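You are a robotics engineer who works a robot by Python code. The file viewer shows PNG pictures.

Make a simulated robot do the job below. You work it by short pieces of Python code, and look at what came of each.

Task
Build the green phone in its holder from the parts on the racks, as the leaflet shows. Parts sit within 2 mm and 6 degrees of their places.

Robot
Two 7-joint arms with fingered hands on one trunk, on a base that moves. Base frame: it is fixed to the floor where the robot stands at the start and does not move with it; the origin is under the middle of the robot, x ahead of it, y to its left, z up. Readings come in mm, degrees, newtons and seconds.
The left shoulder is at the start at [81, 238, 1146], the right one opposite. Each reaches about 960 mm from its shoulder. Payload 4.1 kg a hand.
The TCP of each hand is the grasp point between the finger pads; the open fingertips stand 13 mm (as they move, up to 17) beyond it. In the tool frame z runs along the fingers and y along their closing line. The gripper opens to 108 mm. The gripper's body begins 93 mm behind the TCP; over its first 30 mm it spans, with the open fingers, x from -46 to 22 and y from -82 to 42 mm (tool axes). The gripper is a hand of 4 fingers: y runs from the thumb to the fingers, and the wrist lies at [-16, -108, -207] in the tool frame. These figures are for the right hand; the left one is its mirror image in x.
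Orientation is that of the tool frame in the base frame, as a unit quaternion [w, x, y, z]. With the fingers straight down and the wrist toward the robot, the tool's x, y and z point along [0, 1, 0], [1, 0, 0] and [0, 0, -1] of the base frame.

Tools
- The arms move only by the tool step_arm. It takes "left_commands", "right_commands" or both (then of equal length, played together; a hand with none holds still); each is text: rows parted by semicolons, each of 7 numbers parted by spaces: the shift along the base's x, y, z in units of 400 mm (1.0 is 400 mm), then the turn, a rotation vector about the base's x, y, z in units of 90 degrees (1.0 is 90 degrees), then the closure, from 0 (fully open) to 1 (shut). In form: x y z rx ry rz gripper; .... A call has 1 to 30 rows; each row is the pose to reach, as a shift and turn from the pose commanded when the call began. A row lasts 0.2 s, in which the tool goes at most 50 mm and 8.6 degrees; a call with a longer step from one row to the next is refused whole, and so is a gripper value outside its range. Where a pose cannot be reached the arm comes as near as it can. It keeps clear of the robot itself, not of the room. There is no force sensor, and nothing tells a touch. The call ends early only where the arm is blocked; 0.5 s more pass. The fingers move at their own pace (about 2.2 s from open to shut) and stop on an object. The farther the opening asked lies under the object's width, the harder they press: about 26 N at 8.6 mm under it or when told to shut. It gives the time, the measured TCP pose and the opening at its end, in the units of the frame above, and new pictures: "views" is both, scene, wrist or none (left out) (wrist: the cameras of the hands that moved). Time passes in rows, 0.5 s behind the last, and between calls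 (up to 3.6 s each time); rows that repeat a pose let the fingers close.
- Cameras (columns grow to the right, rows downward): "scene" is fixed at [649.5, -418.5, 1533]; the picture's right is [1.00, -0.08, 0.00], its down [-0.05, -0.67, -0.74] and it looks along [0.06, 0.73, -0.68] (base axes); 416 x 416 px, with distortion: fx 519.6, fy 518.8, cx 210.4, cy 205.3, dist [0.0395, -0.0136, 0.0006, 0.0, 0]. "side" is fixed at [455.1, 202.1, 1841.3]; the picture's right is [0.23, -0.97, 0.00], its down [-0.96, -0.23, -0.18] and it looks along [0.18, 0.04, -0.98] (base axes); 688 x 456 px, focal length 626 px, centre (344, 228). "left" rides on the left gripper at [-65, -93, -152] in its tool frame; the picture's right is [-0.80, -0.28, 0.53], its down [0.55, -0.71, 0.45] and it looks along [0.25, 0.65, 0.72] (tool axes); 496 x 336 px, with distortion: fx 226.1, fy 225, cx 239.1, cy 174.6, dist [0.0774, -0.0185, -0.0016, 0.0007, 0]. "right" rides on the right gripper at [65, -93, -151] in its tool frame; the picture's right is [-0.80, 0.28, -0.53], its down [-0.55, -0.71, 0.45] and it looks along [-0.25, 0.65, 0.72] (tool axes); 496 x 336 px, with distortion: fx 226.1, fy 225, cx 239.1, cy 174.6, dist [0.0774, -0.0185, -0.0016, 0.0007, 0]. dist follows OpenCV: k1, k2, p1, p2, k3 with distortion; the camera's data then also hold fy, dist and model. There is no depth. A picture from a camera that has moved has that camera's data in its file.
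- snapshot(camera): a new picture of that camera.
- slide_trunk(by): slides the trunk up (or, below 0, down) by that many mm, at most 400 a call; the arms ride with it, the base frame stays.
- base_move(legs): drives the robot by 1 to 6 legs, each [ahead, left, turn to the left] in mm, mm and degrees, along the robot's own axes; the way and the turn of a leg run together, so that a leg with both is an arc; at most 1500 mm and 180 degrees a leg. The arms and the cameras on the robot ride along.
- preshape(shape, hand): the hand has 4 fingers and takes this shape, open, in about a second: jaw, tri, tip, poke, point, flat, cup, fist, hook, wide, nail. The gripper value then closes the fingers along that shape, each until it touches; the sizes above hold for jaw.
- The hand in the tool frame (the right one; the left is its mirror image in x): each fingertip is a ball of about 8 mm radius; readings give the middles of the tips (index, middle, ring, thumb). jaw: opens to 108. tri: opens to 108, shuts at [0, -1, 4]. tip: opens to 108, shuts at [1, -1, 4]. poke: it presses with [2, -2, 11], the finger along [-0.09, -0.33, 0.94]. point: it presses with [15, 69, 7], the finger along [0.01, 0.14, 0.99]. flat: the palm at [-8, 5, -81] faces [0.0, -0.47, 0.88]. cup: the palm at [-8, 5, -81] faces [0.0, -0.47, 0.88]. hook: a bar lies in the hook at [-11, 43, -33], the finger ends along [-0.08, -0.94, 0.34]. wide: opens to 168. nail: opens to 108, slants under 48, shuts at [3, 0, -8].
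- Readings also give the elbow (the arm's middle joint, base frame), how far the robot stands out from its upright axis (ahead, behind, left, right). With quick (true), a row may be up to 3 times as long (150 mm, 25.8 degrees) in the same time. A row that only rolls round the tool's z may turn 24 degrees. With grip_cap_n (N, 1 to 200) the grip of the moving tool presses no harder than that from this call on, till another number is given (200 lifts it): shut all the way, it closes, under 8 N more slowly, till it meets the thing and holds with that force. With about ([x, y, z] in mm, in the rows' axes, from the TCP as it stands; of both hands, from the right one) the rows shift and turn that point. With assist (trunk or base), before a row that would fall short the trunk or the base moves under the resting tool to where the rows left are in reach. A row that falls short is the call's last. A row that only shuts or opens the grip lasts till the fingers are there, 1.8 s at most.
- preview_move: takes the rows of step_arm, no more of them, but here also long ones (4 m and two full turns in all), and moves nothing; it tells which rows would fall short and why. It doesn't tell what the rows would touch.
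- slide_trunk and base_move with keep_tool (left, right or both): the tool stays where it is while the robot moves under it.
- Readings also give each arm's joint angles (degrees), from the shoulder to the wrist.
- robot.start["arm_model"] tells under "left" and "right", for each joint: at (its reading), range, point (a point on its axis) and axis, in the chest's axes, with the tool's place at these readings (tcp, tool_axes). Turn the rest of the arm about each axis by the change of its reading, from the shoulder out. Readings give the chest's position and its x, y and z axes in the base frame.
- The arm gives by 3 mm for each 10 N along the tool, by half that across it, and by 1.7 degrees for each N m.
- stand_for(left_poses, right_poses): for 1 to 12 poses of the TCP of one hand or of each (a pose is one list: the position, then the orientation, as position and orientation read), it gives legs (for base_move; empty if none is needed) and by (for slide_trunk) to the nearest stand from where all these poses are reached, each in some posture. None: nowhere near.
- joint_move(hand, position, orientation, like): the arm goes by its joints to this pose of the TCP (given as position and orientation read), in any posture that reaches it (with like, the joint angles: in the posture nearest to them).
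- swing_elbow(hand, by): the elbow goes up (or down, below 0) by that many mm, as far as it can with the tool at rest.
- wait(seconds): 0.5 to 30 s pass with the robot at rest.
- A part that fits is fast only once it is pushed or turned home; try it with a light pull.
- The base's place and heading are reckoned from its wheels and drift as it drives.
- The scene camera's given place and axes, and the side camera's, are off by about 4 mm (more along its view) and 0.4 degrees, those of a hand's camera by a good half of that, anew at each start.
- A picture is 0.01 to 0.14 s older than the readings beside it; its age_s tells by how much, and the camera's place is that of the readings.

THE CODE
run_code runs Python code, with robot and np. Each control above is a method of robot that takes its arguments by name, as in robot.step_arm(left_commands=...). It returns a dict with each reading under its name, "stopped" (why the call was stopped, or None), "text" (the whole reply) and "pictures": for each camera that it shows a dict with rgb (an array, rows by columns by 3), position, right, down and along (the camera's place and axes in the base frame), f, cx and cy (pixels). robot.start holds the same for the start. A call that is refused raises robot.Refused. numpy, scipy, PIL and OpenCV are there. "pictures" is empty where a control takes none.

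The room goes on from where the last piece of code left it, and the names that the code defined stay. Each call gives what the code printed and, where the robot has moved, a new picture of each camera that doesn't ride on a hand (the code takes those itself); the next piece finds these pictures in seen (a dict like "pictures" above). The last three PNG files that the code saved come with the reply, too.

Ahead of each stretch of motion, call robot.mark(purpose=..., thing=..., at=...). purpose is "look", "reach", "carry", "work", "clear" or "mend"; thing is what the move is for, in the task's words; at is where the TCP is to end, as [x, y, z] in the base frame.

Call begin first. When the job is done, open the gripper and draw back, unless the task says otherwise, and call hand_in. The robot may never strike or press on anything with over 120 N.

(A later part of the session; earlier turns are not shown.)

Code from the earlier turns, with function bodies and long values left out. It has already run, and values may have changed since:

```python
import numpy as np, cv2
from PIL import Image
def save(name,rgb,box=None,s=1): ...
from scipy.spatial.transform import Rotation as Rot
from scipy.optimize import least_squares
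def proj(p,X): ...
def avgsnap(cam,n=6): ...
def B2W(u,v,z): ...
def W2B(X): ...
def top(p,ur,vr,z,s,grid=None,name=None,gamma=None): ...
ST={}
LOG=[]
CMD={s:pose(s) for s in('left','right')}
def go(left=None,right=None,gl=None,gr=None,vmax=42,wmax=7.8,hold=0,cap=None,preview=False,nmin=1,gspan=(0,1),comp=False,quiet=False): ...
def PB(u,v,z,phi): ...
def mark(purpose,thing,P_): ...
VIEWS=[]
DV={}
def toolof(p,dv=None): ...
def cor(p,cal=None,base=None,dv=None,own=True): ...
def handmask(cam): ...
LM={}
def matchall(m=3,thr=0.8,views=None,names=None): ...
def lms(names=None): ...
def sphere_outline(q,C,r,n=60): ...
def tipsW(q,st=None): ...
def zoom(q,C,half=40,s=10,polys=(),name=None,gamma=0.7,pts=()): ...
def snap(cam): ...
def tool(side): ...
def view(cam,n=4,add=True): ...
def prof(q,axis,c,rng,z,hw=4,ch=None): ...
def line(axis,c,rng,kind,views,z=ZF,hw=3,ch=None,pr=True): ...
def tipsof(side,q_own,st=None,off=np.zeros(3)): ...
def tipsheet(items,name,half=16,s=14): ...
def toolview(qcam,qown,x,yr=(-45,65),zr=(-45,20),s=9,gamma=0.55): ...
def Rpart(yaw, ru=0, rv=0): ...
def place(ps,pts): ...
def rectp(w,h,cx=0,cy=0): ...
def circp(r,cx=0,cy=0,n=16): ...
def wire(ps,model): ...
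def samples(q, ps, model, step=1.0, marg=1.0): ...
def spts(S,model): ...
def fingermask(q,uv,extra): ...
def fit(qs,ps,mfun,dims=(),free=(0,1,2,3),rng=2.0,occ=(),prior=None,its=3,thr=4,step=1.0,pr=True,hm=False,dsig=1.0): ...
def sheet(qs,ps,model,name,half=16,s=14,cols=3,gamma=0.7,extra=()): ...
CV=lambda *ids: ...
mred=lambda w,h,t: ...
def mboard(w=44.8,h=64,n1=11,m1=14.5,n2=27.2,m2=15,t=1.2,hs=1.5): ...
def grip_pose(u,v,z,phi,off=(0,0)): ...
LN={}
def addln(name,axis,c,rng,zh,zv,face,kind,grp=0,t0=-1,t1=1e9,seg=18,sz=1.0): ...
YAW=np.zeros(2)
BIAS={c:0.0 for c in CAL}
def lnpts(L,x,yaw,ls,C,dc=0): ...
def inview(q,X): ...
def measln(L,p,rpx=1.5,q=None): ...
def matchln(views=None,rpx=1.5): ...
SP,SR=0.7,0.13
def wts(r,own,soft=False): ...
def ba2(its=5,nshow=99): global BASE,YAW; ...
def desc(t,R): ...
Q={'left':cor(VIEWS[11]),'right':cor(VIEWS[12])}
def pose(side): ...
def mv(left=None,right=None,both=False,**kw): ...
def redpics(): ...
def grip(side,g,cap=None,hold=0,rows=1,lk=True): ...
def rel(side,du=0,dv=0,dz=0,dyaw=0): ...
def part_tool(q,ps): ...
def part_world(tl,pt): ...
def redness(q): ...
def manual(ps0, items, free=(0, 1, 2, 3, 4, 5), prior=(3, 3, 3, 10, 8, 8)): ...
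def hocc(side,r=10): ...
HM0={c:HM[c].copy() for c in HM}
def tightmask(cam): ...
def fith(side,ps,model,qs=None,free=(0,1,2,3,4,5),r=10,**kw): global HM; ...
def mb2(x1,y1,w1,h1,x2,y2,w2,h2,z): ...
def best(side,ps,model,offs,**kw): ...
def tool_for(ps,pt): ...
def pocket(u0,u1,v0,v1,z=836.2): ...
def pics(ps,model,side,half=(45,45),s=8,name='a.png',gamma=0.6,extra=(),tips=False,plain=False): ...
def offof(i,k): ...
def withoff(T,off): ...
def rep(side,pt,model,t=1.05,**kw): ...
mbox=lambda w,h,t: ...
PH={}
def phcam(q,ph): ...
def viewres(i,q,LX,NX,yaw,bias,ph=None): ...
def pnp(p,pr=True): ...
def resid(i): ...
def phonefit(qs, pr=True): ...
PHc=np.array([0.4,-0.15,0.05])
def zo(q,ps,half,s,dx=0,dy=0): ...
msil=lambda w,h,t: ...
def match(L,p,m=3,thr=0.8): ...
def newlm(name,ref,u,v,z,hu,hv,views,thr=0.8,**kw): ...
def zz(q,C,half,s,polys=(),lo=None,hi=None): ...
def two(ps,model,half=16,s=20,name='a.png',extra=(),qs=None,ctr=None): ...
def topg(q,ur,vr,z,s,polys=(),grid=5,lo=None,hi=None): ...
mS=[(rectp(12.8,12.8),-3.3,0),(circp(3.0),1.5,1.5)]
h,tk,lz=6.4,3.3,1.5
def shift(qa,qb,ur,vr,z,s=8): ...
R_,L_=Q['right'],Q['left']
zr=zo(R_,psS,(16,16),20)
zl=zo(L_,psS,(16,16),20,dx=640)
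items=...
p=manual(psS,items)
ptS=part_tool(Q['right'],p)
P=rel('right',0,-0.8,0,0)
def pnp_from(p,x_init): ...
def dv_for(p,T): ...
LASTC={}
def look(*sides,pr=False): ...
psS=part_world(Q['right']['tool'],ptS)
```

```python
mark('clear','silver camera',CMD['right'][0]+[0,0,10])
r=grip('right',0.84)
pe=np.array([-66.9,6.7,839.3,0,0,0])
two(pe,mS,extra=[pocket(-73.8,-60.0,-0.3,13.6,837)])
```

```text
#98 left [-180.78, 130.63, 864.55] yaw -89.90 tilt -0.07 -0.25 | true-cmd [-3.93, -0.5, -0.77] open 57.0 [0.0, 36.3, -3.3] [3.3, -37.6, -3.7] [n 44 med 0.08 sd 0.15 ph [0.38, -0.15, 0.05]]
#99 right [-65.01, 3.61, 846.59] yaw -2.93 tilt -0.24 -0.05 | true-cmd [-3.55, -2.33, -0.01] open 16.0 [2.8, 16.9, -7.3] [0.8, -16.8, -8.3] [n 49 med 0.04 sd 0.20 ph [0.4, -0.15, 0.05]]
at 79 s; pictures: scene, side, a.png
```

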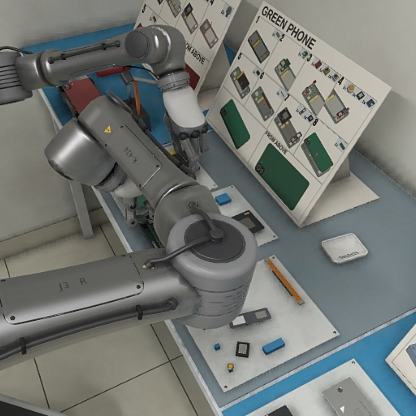

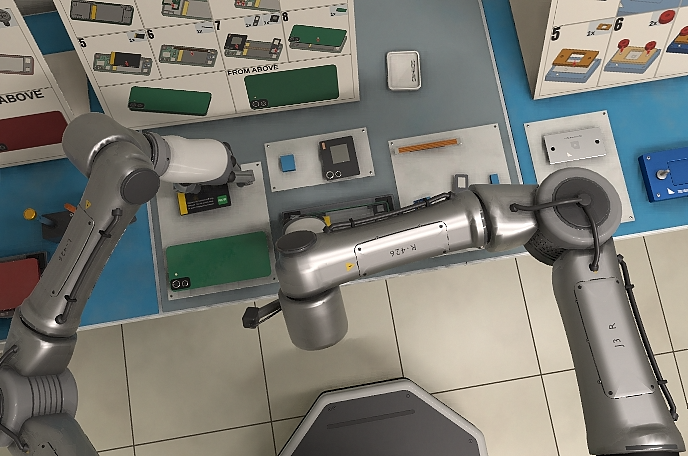

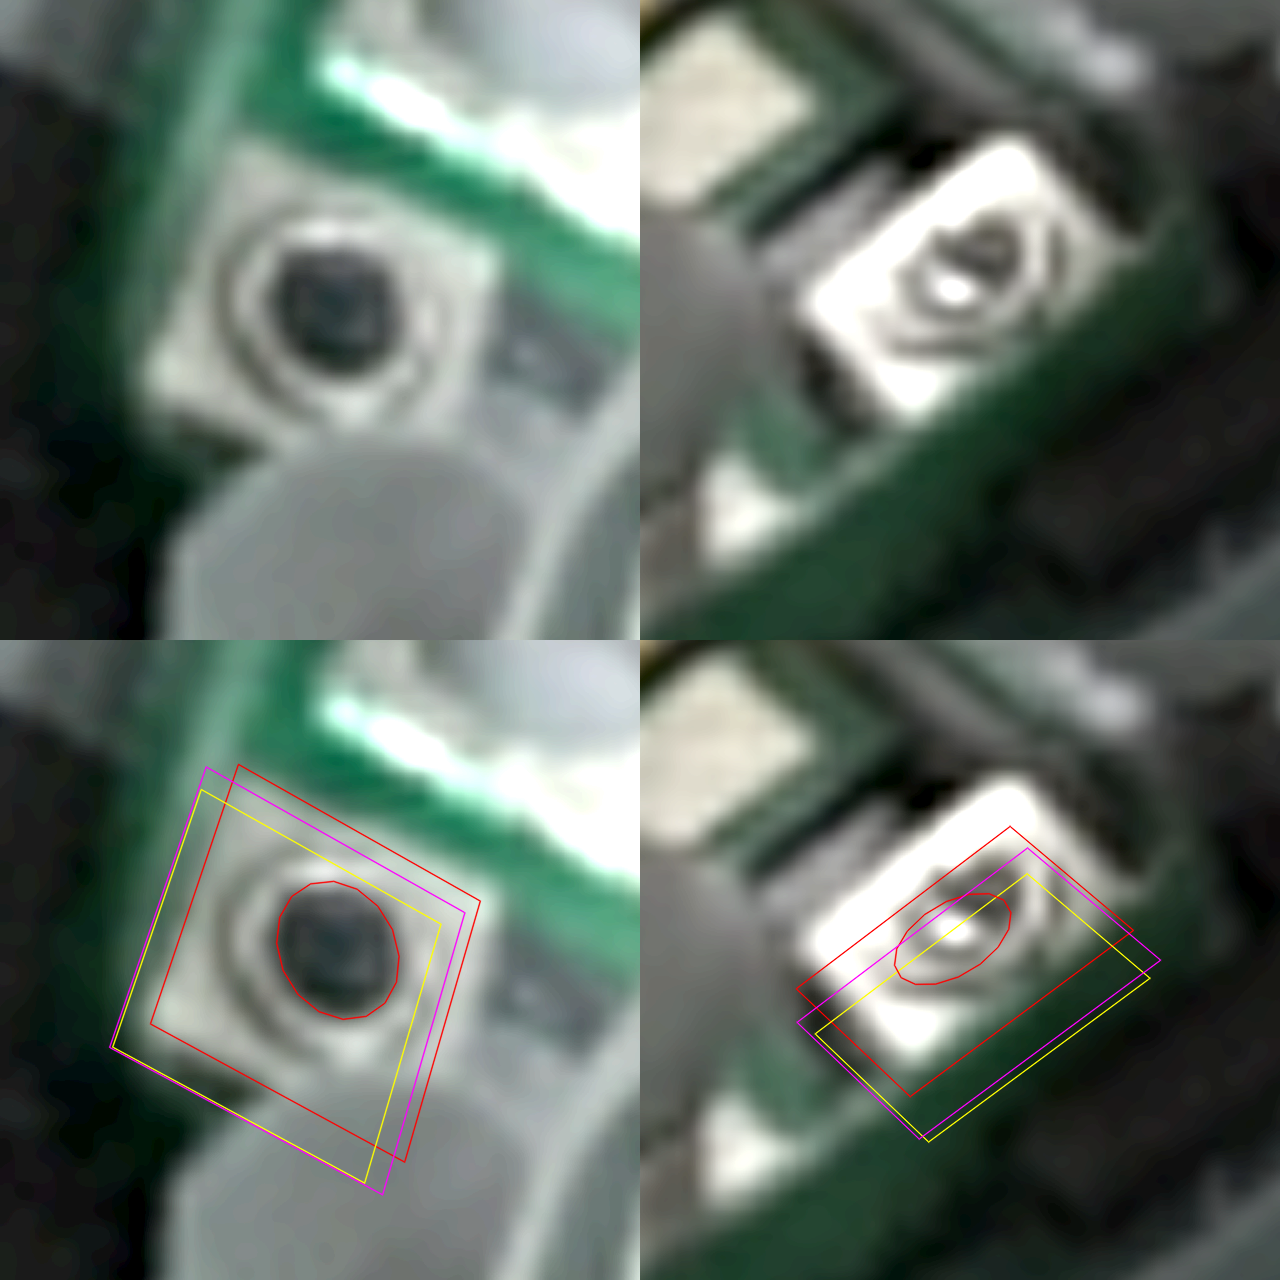

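```python
R_,L_=Q['right'],Q['left']
zr=zo(R_,pe,(16,16),20); zl=zo(L_,pe,(16,16),20,dx=640)
for h,lz in((6.4,1.0),(6.5,0.6),(6.6,1.0)):
  items=[(R_,[-h,h,0],zr(238,135)),(R_,[-h,-h,0],zr(140,390)),(R_,[h,h,0],zr(505,255)),(R_,[0,0,lz],zr(336,310)),(R_,[[h,h,0],[h,-h,0]],zr(470,410)),
       (L_,[0,0,lz],zl(972,268)),(L_,[h,-h,0],zl(1015,125)),(L_,[h,h,0],zl(793,297)),(L_,[-h,h,0],zl(908,428)),(L_,[[-h,-h,0],[h,-h,0]],zl(1115,232))]
  p=manual(pe,items)
p2,d=fit([R_,L_],p,lambda w:[(rectp(w,w),0,0)],dims=[13],free=(0,1,2,3,4,5),occ=hocc('right',9),rng=1.2)
two(p2,[(rectp(d[0],d[0]),-4,0),(circp(3),1,1)],ctr=pe,extra=[pocket(-73.8,-60.0,-0.3,13.6,837)])
```

```text
manual [-67.2, 5.73, 841.4, -1.14, -0.4, -10.45] res [0.5, -0.3, 1.1, 0.1, 0.4, 0.1, 0.7, 0.3, 1.4, -1.0, -0.1, 0.1, 0.3, 0.5, -0.7, 1.5, 0.6, -0.2]
manual [-67.19, 5.74, 841.43, -1.08, -0.58, -9.31] res [0.4, -0.8, 0.9, 0.1, 0.6, 0.1, 0.4, 0.7, 1.1, -0.9, 0.5, 0.2, 0.2, 0.2, -0.4, 1.3, 0.7, 0.3]
manual [-67.15, 5.73, 841.28, -1.13, -0.3, -8.62] res [0.3, -1.1, 0.5, 0.4, 0.7, 0.3, 0.7, 0.5, 0.9, -1.0, 0.0, 0.4, 0.3, 0.0, -0.1, 1.2, 1.0, 0.5]
pose [-67.25, 5.9, 841.4, 0.9, -0.46, -8.32] dims [12.95] sd [0.1, 0.06, 0.1, 0.77, 1.02, 1.26, 0.11] | n,med px [(99, 35, 0.13), (98, 39, 0.12)]
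at 79 s; pictures: a.png
```

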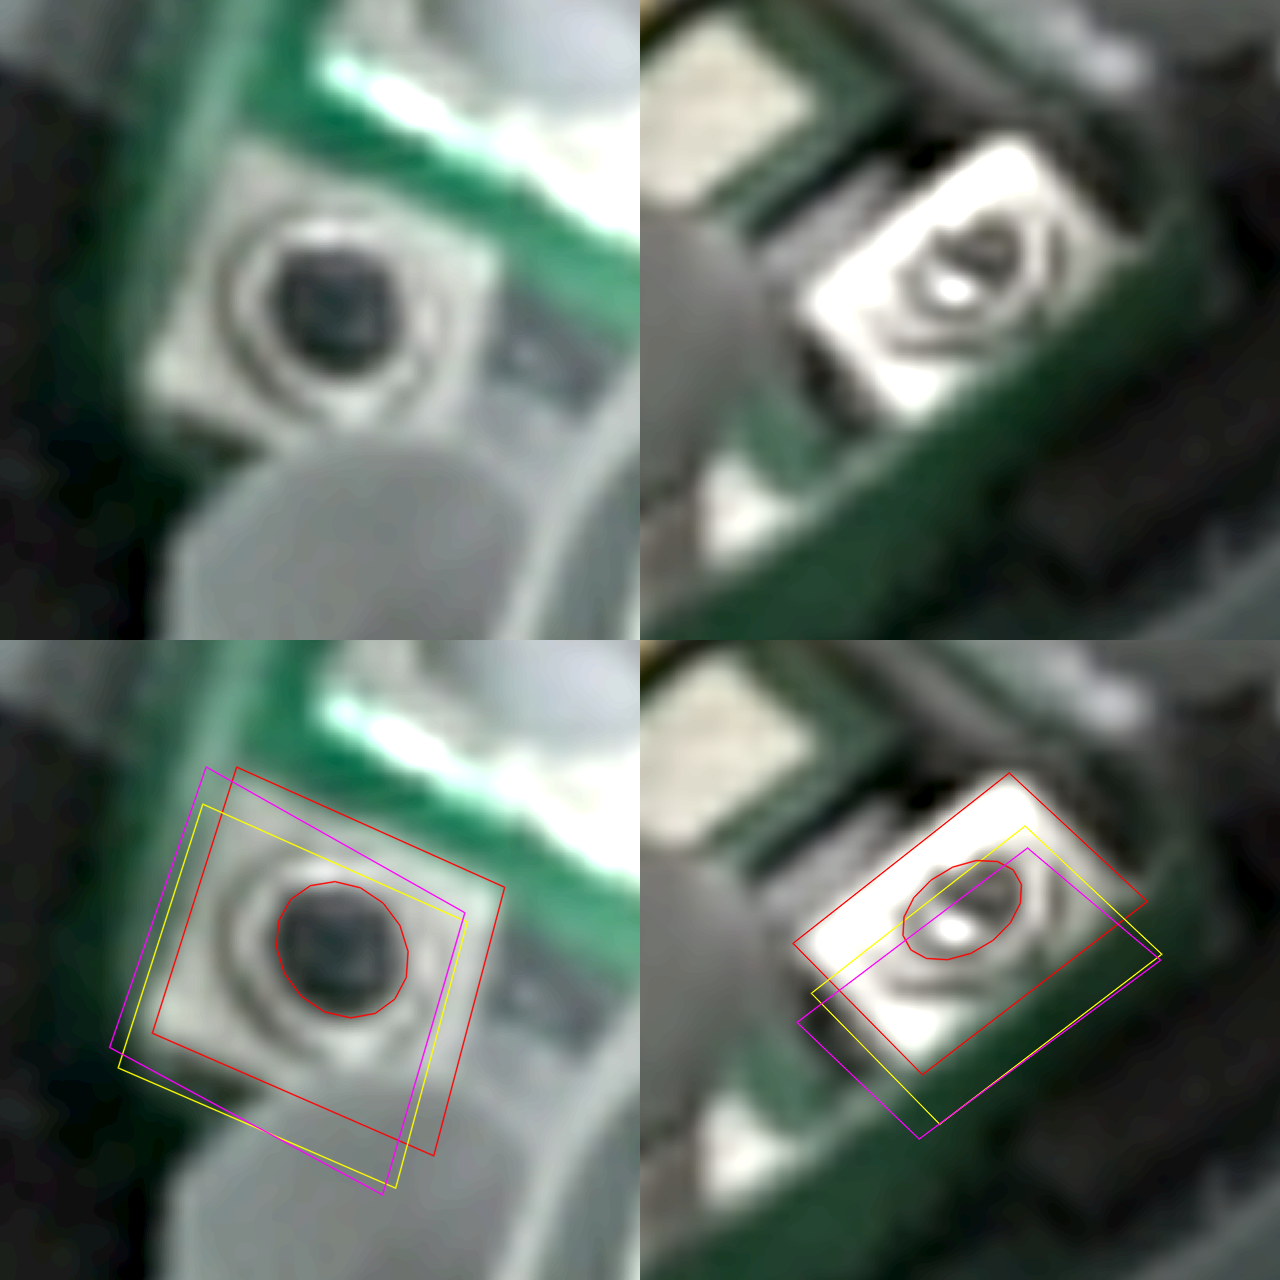

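```python
R_,L_=Q['right'],Q['left']
T0=tipsof('right',R_); T1=tipsof('right',R_,off=np.array([-2.2,3.2,5.2]))
C=B2W(-65,5,850)
ims=[zz(q,C,40,8,[(sphere_outline(q,T0[k],8),(0,255,255)) for k in(0,3)]+[(sphere_outline(q,T1[k],8),(255,0,0)) for k in(0,3)]) for q in(R_,L_)]
Image.fromarray(np.hstack(ims)).save('a.png')
Image.fromarray(toolview(L_,R_,2,yr=(-45,65),zr=(-45,20))).save('b.png')
```

```text
at 79 s; pictures: a.png, b.png
```

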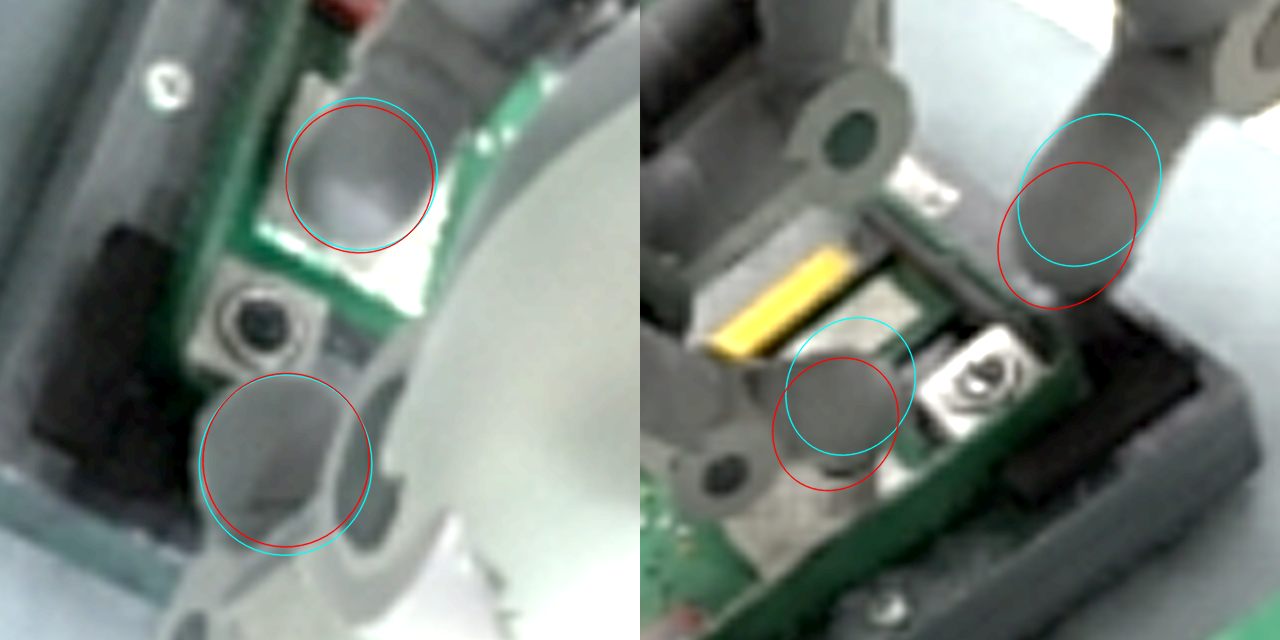

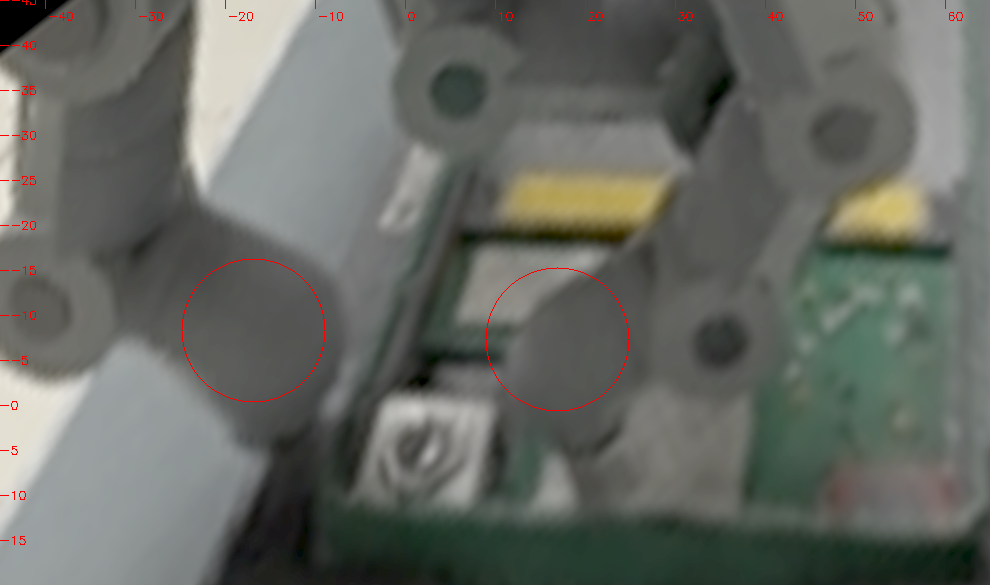

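```python
OFF=np.array([-1.0,2.0,3.0])
print([W2B(t).round(1) for t in tipsof('right',Q['right'],off=OFF)])
W=[rel('right',2,-1,4.5),rel('right',11,-14.5,4.5),rel('right',13.3,-16.0,1.5),rel('right',13.3,-16.0,-2.3)]
mark('mend','silver camera',W[-1])
r=mv(right=W,comp=False,both=True,vmax=10)
R_,L_=Q['right'],Q['left']
T1=tipsof('right',R_,off=OFF); print([W2B(t).round(1) for t in T1])
mS=[(rectp(12.95,12.95),-4.3,0),(circp(3),1,1)]; pS=p2.copy()
C=B2W(-60,5,843)
ims=[zz(q,C,26,12,[(sphere_outline(q,T1[k],8),(0,255,255)) for k in(0,)]+wire(pS,mS)) for q in(R_,L_)]
Image.fromarray(np.hstack(ims)).save('a.png')
```

```text
[array([-65.8,  22.6, 850.8]), array([-55.9,   1.5, 896. ]), array([-37.2,  -3.9, 903.1]), array([-65.6, -11.2, 852. ])]
#100 left [-180.99, 130.87, 864.3] yaw -89.92 tilt -0.15 -0.29 | true-cmd [-4.14, -0.26, -1.02] open 57.0 [0.0, 36.3, -3.3] [3.3, -37.6, -3.7] [n 45 med 0.07 sd 0.16 ph [0.32, -0.15, 0.05]]
#101 right [-51.35, -11.59, 844.31] yaw -2.92 tilt -0.19 -0.01 | true-cmd [-3.19, -1.53, 0.01] open 16.0 [2.8, 16.9, -7.3] [0.8, -16.8, -8.3] [n 48 med 0.05 sd 0.23 ph [0.4, -0.15, 0.05]]
[array([-52.2,   7.4, 848.5]), array([-41.4, -14. , 892.2]), array([-23.5, -19.1, 900.8]), array([-51.9, -26.4, 849.7])]
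at 80 s; pictures: scene, side, a.png
```

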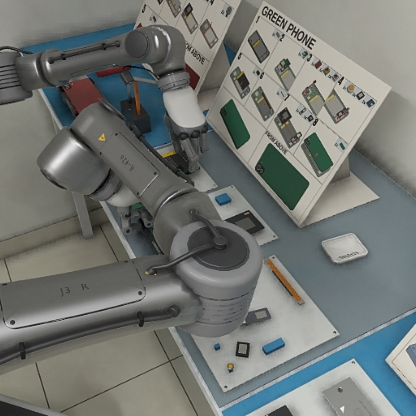

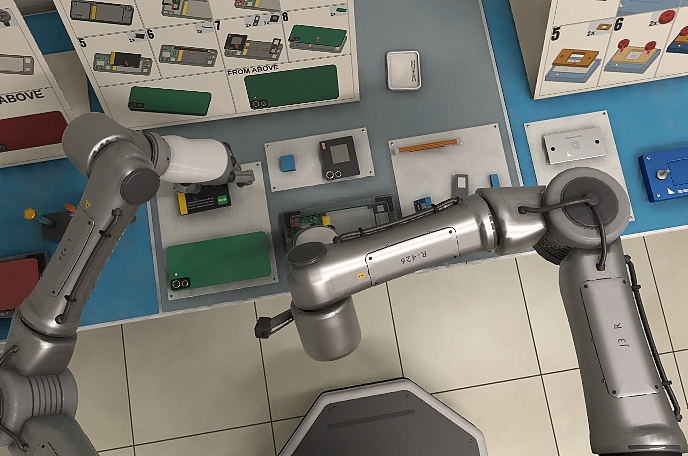

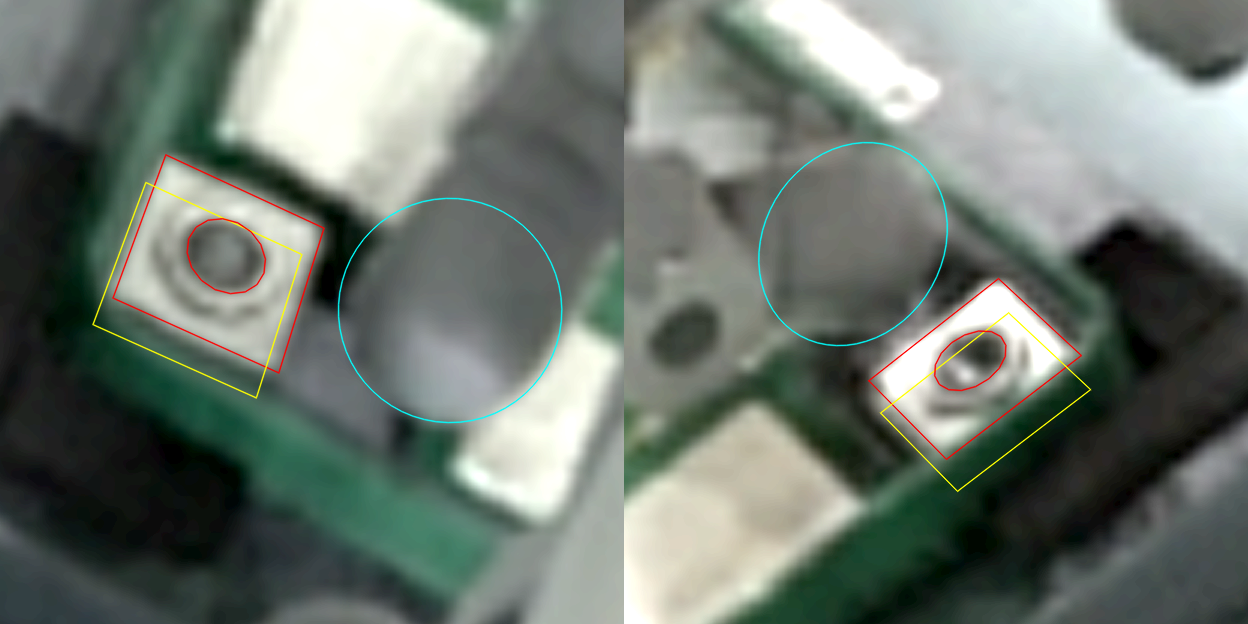

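```python
P=rel('right',-5.8,-0.3,-0.4)
mark('mend','silver camera',P)
r=mv(right=[P],comp=False,both=True,vmax=2.5)
R_,L_=Q['right'],Q['left']
T1=tipsof('right',R_,off=OFF); print([W2B(t).round(1) for t in T1])
def v2(C,polys,half=22,s=14,name='a.png'):
    Image.fromarray(np.vstack([np.hstack([zz(q,C,half,s,w) for q in(Q['right'],Q['left'])]) for w in((),polys)])).save(name)
v2(B2W(-63,5,843),wire(pS,mS))
```

```text
#102 left [-181.05, 130.76, 864.45] yaw -89.92 tilt -0.12 -0.27 | true-cmd [-4.2, -0.38, -0.87] open 57.0 [0.0, 36.3, -3.3] [3.3, -37.6, -3.7] [n 47 med 0.07 sd 0.16 ph [0.36, -0.01, 0.14]]
#103 right [-56.9, -12.4, 842.93] yaw -2.93 tilt -0.23 -0.06 | true-cmd [-2.94, -2.03, -0.98] open 16.0 [2.8, 16.9, -7.3] [0.8, -16.8, -8.3] [n 51 med 0.04 sd 0.22 ph [0.4, -0.15, 0.05]]
[array([-57.7,   6.6, 847.1]), array([-47. , -14.8, 890.8]), array([-29.1, -19.9, 899.5]), array([-57.5, -27.2, 848.3])]
at 82 s; pictures: scene, side, a.png
```

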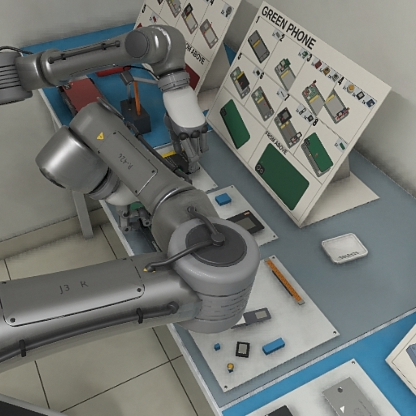

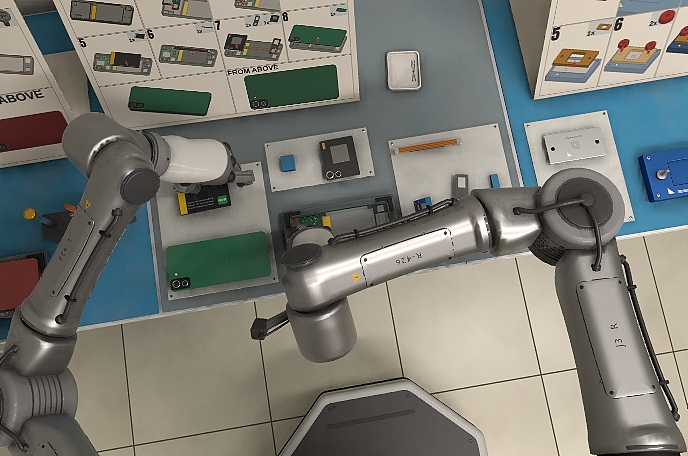

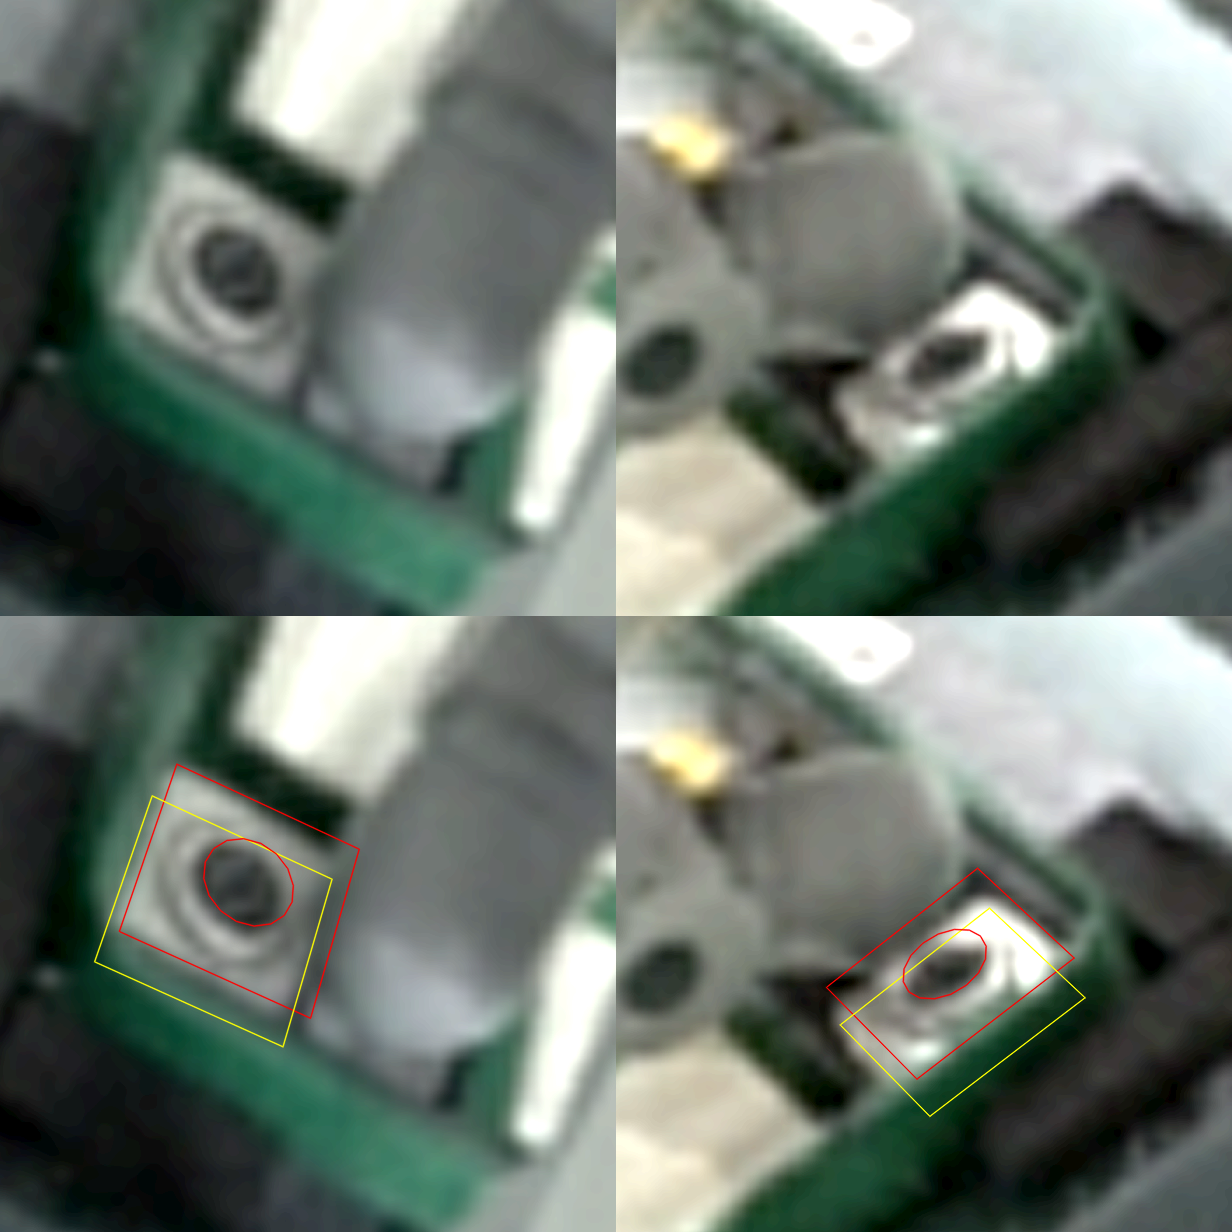

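```python
pS,d=fit([R_,L_],[-67.3,5.9,840.4,0,0,0],lambda:[(rectp(12.95,12.95),0,0)],free=(0,1,2,3,4,5),occ=hocc('right',9),rng=1.2)
def near_views(C,tmax=1e9,tmin=-1,dmax=400):
    out=[]
    for i,p in enumerate(VIEWS):
        if p['cam'] not in('left','right') or not(tmin<=p['t']<=tmax): continue
        q=cor(p); d=C-q['position']
        if d@q['along']<0.45*np.linalg.norm(d): continue
        uv=proj(q,C)[0]
        if 8<uv[0]<488 and 8<uv[1]<328 and np.linalg.norm(d)<dmax and HM0[p['cam']][int(uv[1]),int(uv[0])]==0: out.append((round(np.linalg.norm(d)),i,W2B(q['position']).round().tolist()))
    return sorted(out)
pG=np.array([186,-8,835,0,0,0.])
g=near_views(B2W(*pG[:3])); print(g)
```

```text
pose [-67.36, 6.22, 840.19, 0.96, -2.49, 1.57] dims [] sd [0.12, 0.07, 0.11, 1.0, 0.91, 1.14] | n,med px [(103, 30, 0.12), (102, 28, 0.19)]
[(351, 59, [-122.0, -41.0, 1000.0]), (354, 38, [-122.0, -16.0, 1011.0]), (354, 57, [-124.0, -37.0, 1002.0]), (355, 36, [-122.0, -16.0, 1011.0]), (356, 32, [-124.0, -16.0, 1010.0]), (356, 34, [-123.0, -16.0, 1012.0]), (357, 40, [-124.0, -16.0, 1012.0]), (359, 42, [-131.0, -36.0, 1000.0]), (359, 44, [-130.0, -37.0, 1001.0]), (361, 30, [-132.0, -18.0, 1006.0]), (361, 55, [-130.0, -38.0, 1007.0]), (362, 28, [-132.0, -17.0, 1009.0]), (362, 48, [-134.0, -37.0, 1001.0]), (365, 26, [-130.0, -16.0, 1017.0]), (365, 46, [-135.0, -36.0, 1008.0]), (368, 50, [-141.0, -36.0, 1000.0]), (368, 51, [-141.0, -36.0, 1000.0]), (373, 53, [-147.0, -37.0, 1000.0])]
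at 82 s; pictures: none, as the robot has not moved
```

```python
for n in('camM',): LN[n]['t1']=78
g=near_views(B2W(*pG[:3]),dmax=700); print([(a,b) for a,b,c in g])
sd=cor(dict(avgsnap('side',6),cam='side')); sc=cor(dict(avgsnap('scene',6),cam='scene'))
qs=[cor(VIEWS[i]) for i in(59,38,60,14,73,79)]+[sd,sc]
ims=[topg(q,(171,201),(-23,7),835,10,[(180.75,191.25,-13.25,-2.75)]) for q in qs]
Image.fromarray(np.vstack([np.hstack(ims[:4]),np.hstack(ims[4:])])).save('a.png')
for i in range(0,16): print(i,VIEWS[i]['cam'],round(VIEWS[i]['t'],1),W2B(cor(VIEWS[i])['position']).round())
```

```text
[(351, 59), (354, 38), (354, 57), (355, 36), (356, 32), (356, 34), (357, 40), (359, 42), (359, 44), (361, 30), (361, 55), (362, 28), (362, 48), (365, 26), (365, 46), (368, 50), (368, 51), (373, 53), (404, 20), (404, 22), (407, 11), (407, 13), (407, 15), (407, 17), (407, 24), (409, 5), (417, 9), (499, 65), (499, 67), (499, 69), (499, 71), (499, 74), (499, 80), (499, 82), (499, 84), (499, 86), (499, 88), (499, 90), (499, 92), (499, 98), (500, 61), (500, 63), (500, 77), (500, 94), (500, 97), (500, 100), (500, 102), (518, 0), (572, 4)]
code90:5: RuntimeWarning: invalid value encountered in divide
  im=np.ascontiguousarray((255*np.clip((im-lo)/(hi-lo),0,1)**0.8).astype(np.uint8))
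code90:5: RuntimeWarning: invalid value encountered in cast
  im=np.ascontiguousarray((255*np.clip((im-lo)/(hi-lo),0,1)**0.8).astype(np.uint8))
0 left 10.4 [-232.  -42. 1140.]
1 right 10.4 [  59.  -65. 1112.]
2 side 0 [ -23. -148. 1838.]
3 scene 0 [ 621. -209. 1534.]
4 left 0 [-170. -108. 1272.]
5 right 0 [ 186. -157. 1215.]
6 left 0 [-342.  -96. 1272.]
7 right 0 [   5.   -0. 1214.]
8 side 0 [ -23. -148. 1838.]
9 left 12.8 [-172.  106. 1017.]
10 right 12.8 [ 134. -116. 1030.]
11 left 14.5 [-171.  104.  995.]
12 right 14.5 [ 137. -113.  984.]
13 left 15.5 [-171.  103.  995.]
14 right 15.5 [ 137. -115.  979.]
15 left 16.2 [-171.  104.  995.]
at 82 s; pictures: a.png
```

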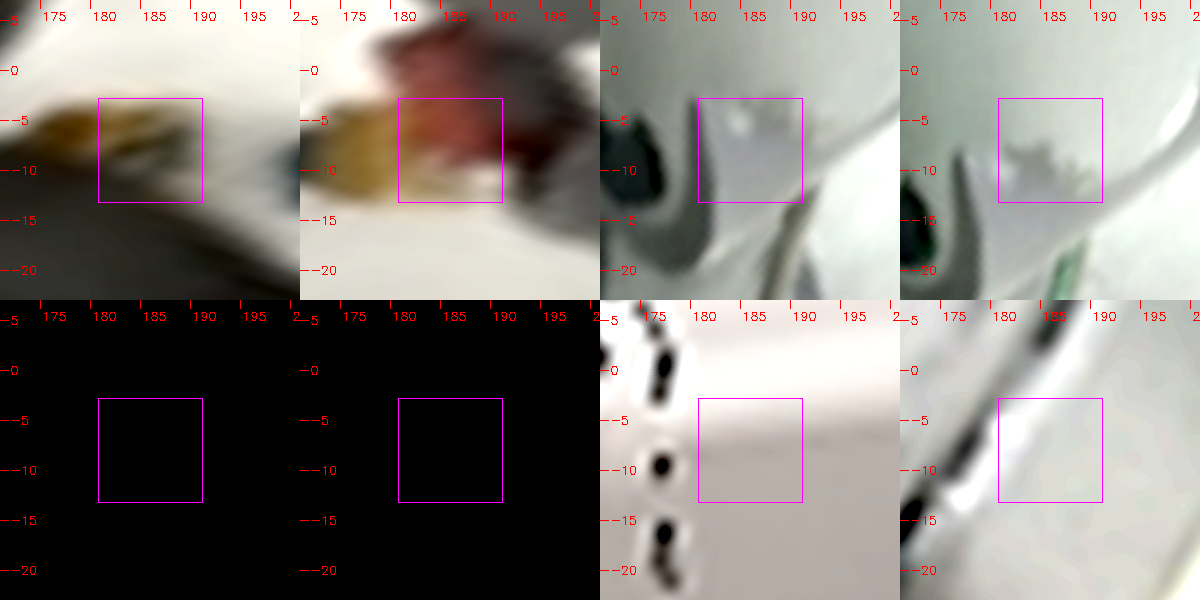

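```python
qs=[cor(VIEWS[i]) for i in(5,2,3,8,1,10,20,102)]
ims=[topg(q,(171,201),(-23,7),835,10,[(180.75,191.25,-13.25,-2.75)]) for q in qs]
Image.fromarray(np.vstack([np.hstack(ims[:4]),np.hstack(ims[4:])])).save('a.png')
top(cor(VIEWS[5]),(110,295),(-35,175),828,5,grid=10,name='b.png')
top(cor(VIEWS[2]),(110,295),(-35,175),828,5,grid=10,name='c.png')
```

```text
at 82 s; pictures: a.png, b.png, c.png
```

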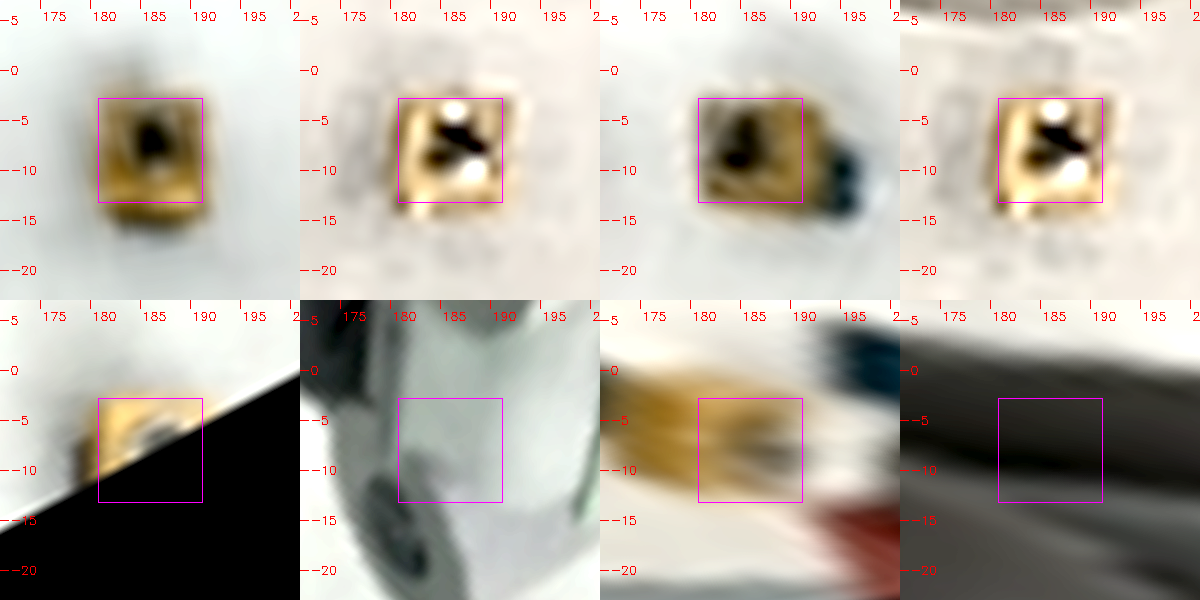

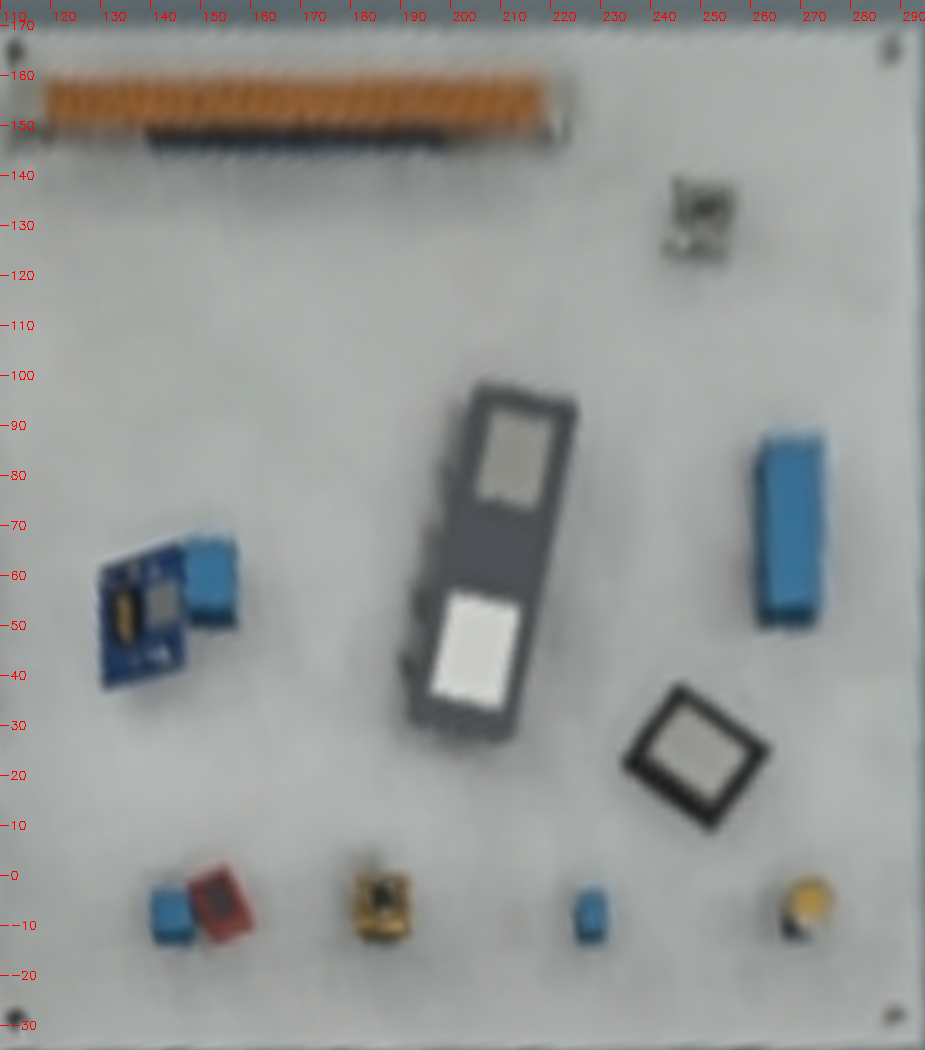

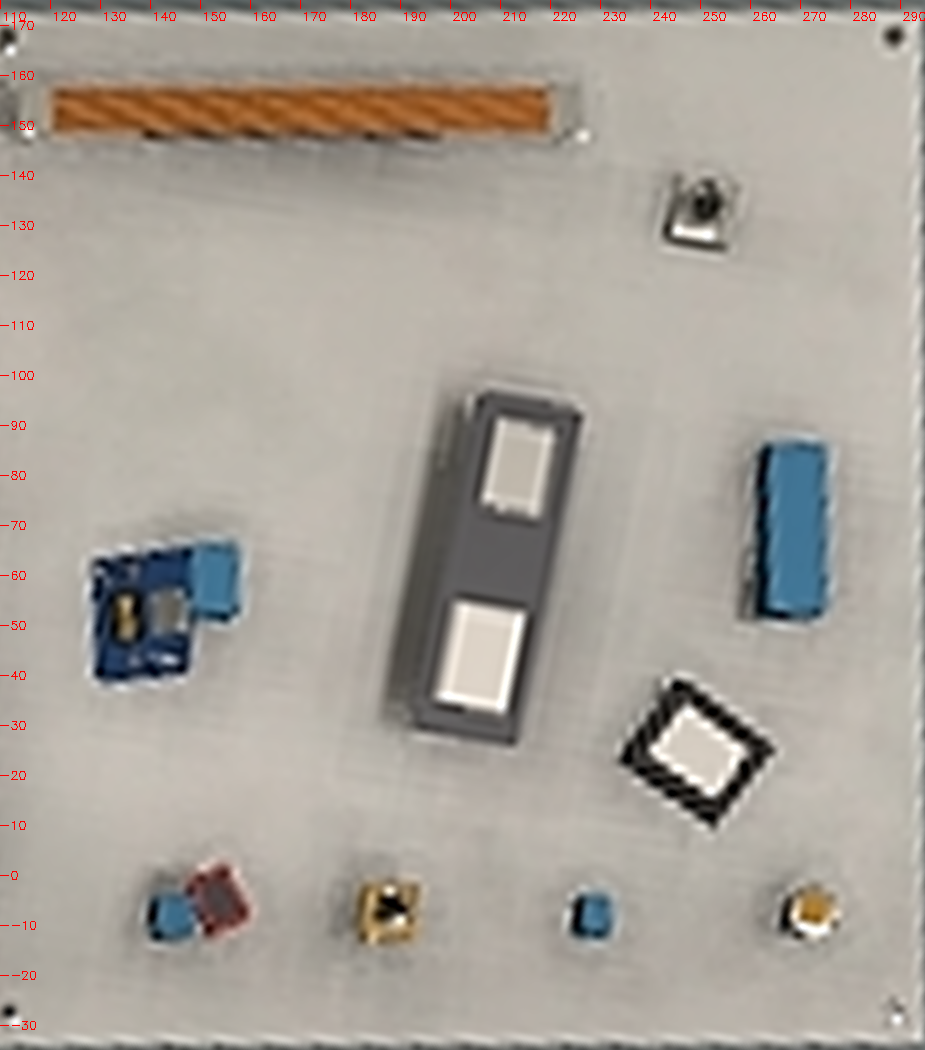

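```python
pG=np.array([186.1,-8.0,835,-0.5,0,0.])
P=grip_pose(186.1,-8.0,836.6,-0.5,(1.0,1.8))
a=W2B(Q['right']['tool'][0]); b=W2B(P[0])
W=[PB(a[0]+2,a[1],a[2]+8,-2.9),PB(a[0]+25,a[1],a[2]+24,-2.7),PB(65,-11,874,-1.7),PB(b[0]-22,b[1],866,-0.7),PB(b[0]-3,b[1],853,-0.5),PB(b[0],b[1],845,-0.5),P]
mark('reach','gold camera',P)
r=mv(right=W,gr=0.79,vmax=32)
q=Q['right']; T=tipsof('right',q,off=OFF)
mG=[(rectp(10.9,10.9),-4.3,0),(circp(2.4),1,1)]
Image.fromarray(np.hstack([zz(q,B2W(*pG[:3]),30,10,w) for w in((),wire(pG,mG)+[(sphere_outline(q,T[k],7.5),(0,255,255)) for k in(0,3)])])).save('a.png')
save('b.png',q['rgb'],s=2)
```

```text
#104 right [185.59, -10.29, 837.48] yaw -0.48 tilt 0.20 -0.10 | true-cmd [-4.44, -2.51, -0.1] open 20.5 [2.0, 19.1, -7.5] [-0.5, -19.2, -7.7] [n 40 med 0.09 sd 0.26 ph [0.44, -0.25, 0.05]]
at 85 s; pictures: scene, side, a.png, b.png
```

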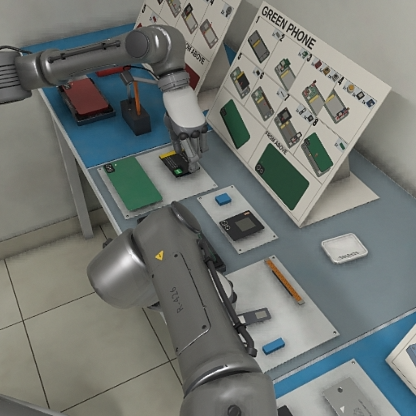

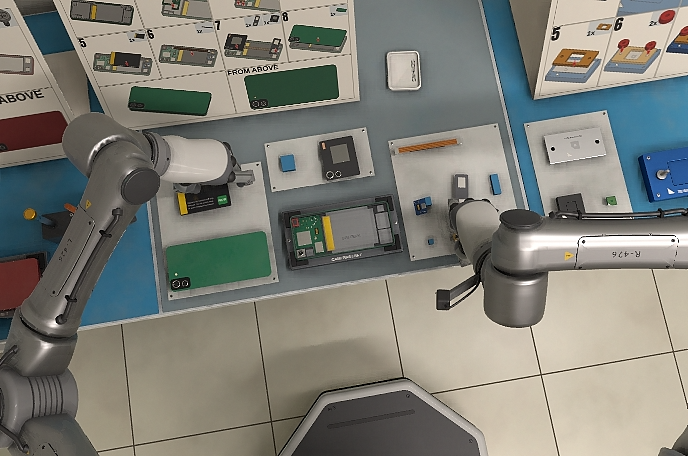

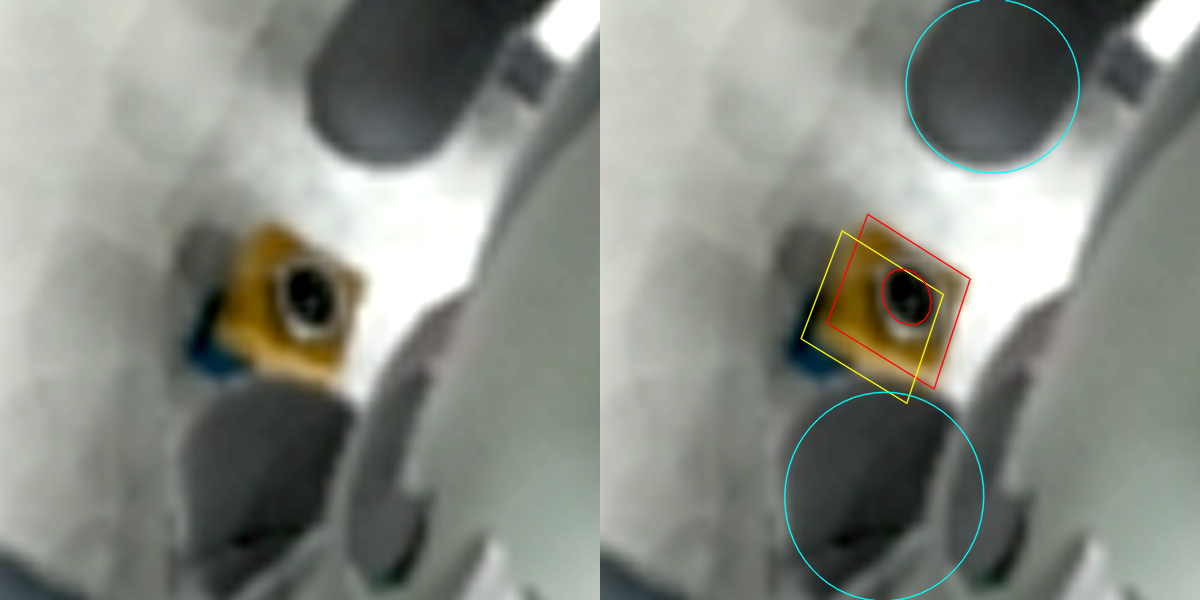

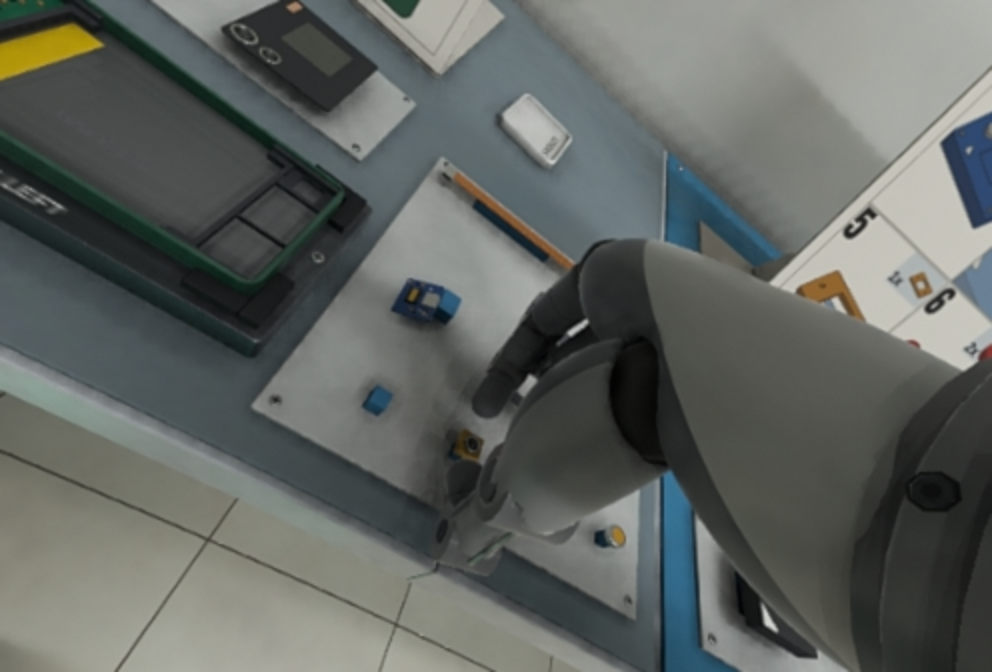

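```python
p,d=fit([q]+[cor(VIEWS[i]) for i in(5,2,3)],pG,lambda w,t:[(rectp(w,w),-t,0)],dims=[10.6,4.3],free=(0,1,2,3),occ=hocc('right',9),rng=1.2)
P=rel('right',0.9,0.2,-0.8)
r=go(right=[P],quiet=True)
r=grip('right',1.0,cap=4.5)
q=Q['right']; T=tipsof('right',q,off=OFF)
Image.fromarray(np.hstack([zz(q,B2W(*pG[:3]),24,12,w) for w in((),wire(pG,mG)+[(sphere_outline(q,T[k],7.5),(0,255,255)) for k in(0,3)])])).save('a.png')
```

```text
pose [186.22, -8.27, 835.44, -0.27, 0.0, 0.0] dims [10.48, 3.27] sd [0.07, 0.1, 0.23, 0.96, 0.18, 0.41] | n,med px [(104, 34, 0.13), (5, 31, 0.17), (2, 22, 0.32), (3, 35, 0.17)]
#105 left [-180.84, 130.35, 864.69] yaw -89.88 tilt -0.02 -0.24 | true-cmd [-3.99, -0.79, -0.63] open 57.0 [0.0, 36.3, -3.3] [3.3, -37.6, -3.7] [n 60 med 0.07 sd 0.15 ph [0.27, -0.02, 0.11]]
#106 right [187.05, -9.6, 836.49] yaw -0.49 tilt 0.17 -0.09 | true-cmd [-3.87, -2.02, -0.29] open 1.2 [2.5, 11.1, -7.4] [2.0, -9.3, -7.8] [n 38 med 0.09 sd 0.28 ph [0.42, -0.23, 0.05]]
at 87 s; pictures: scene, side, a.png
```

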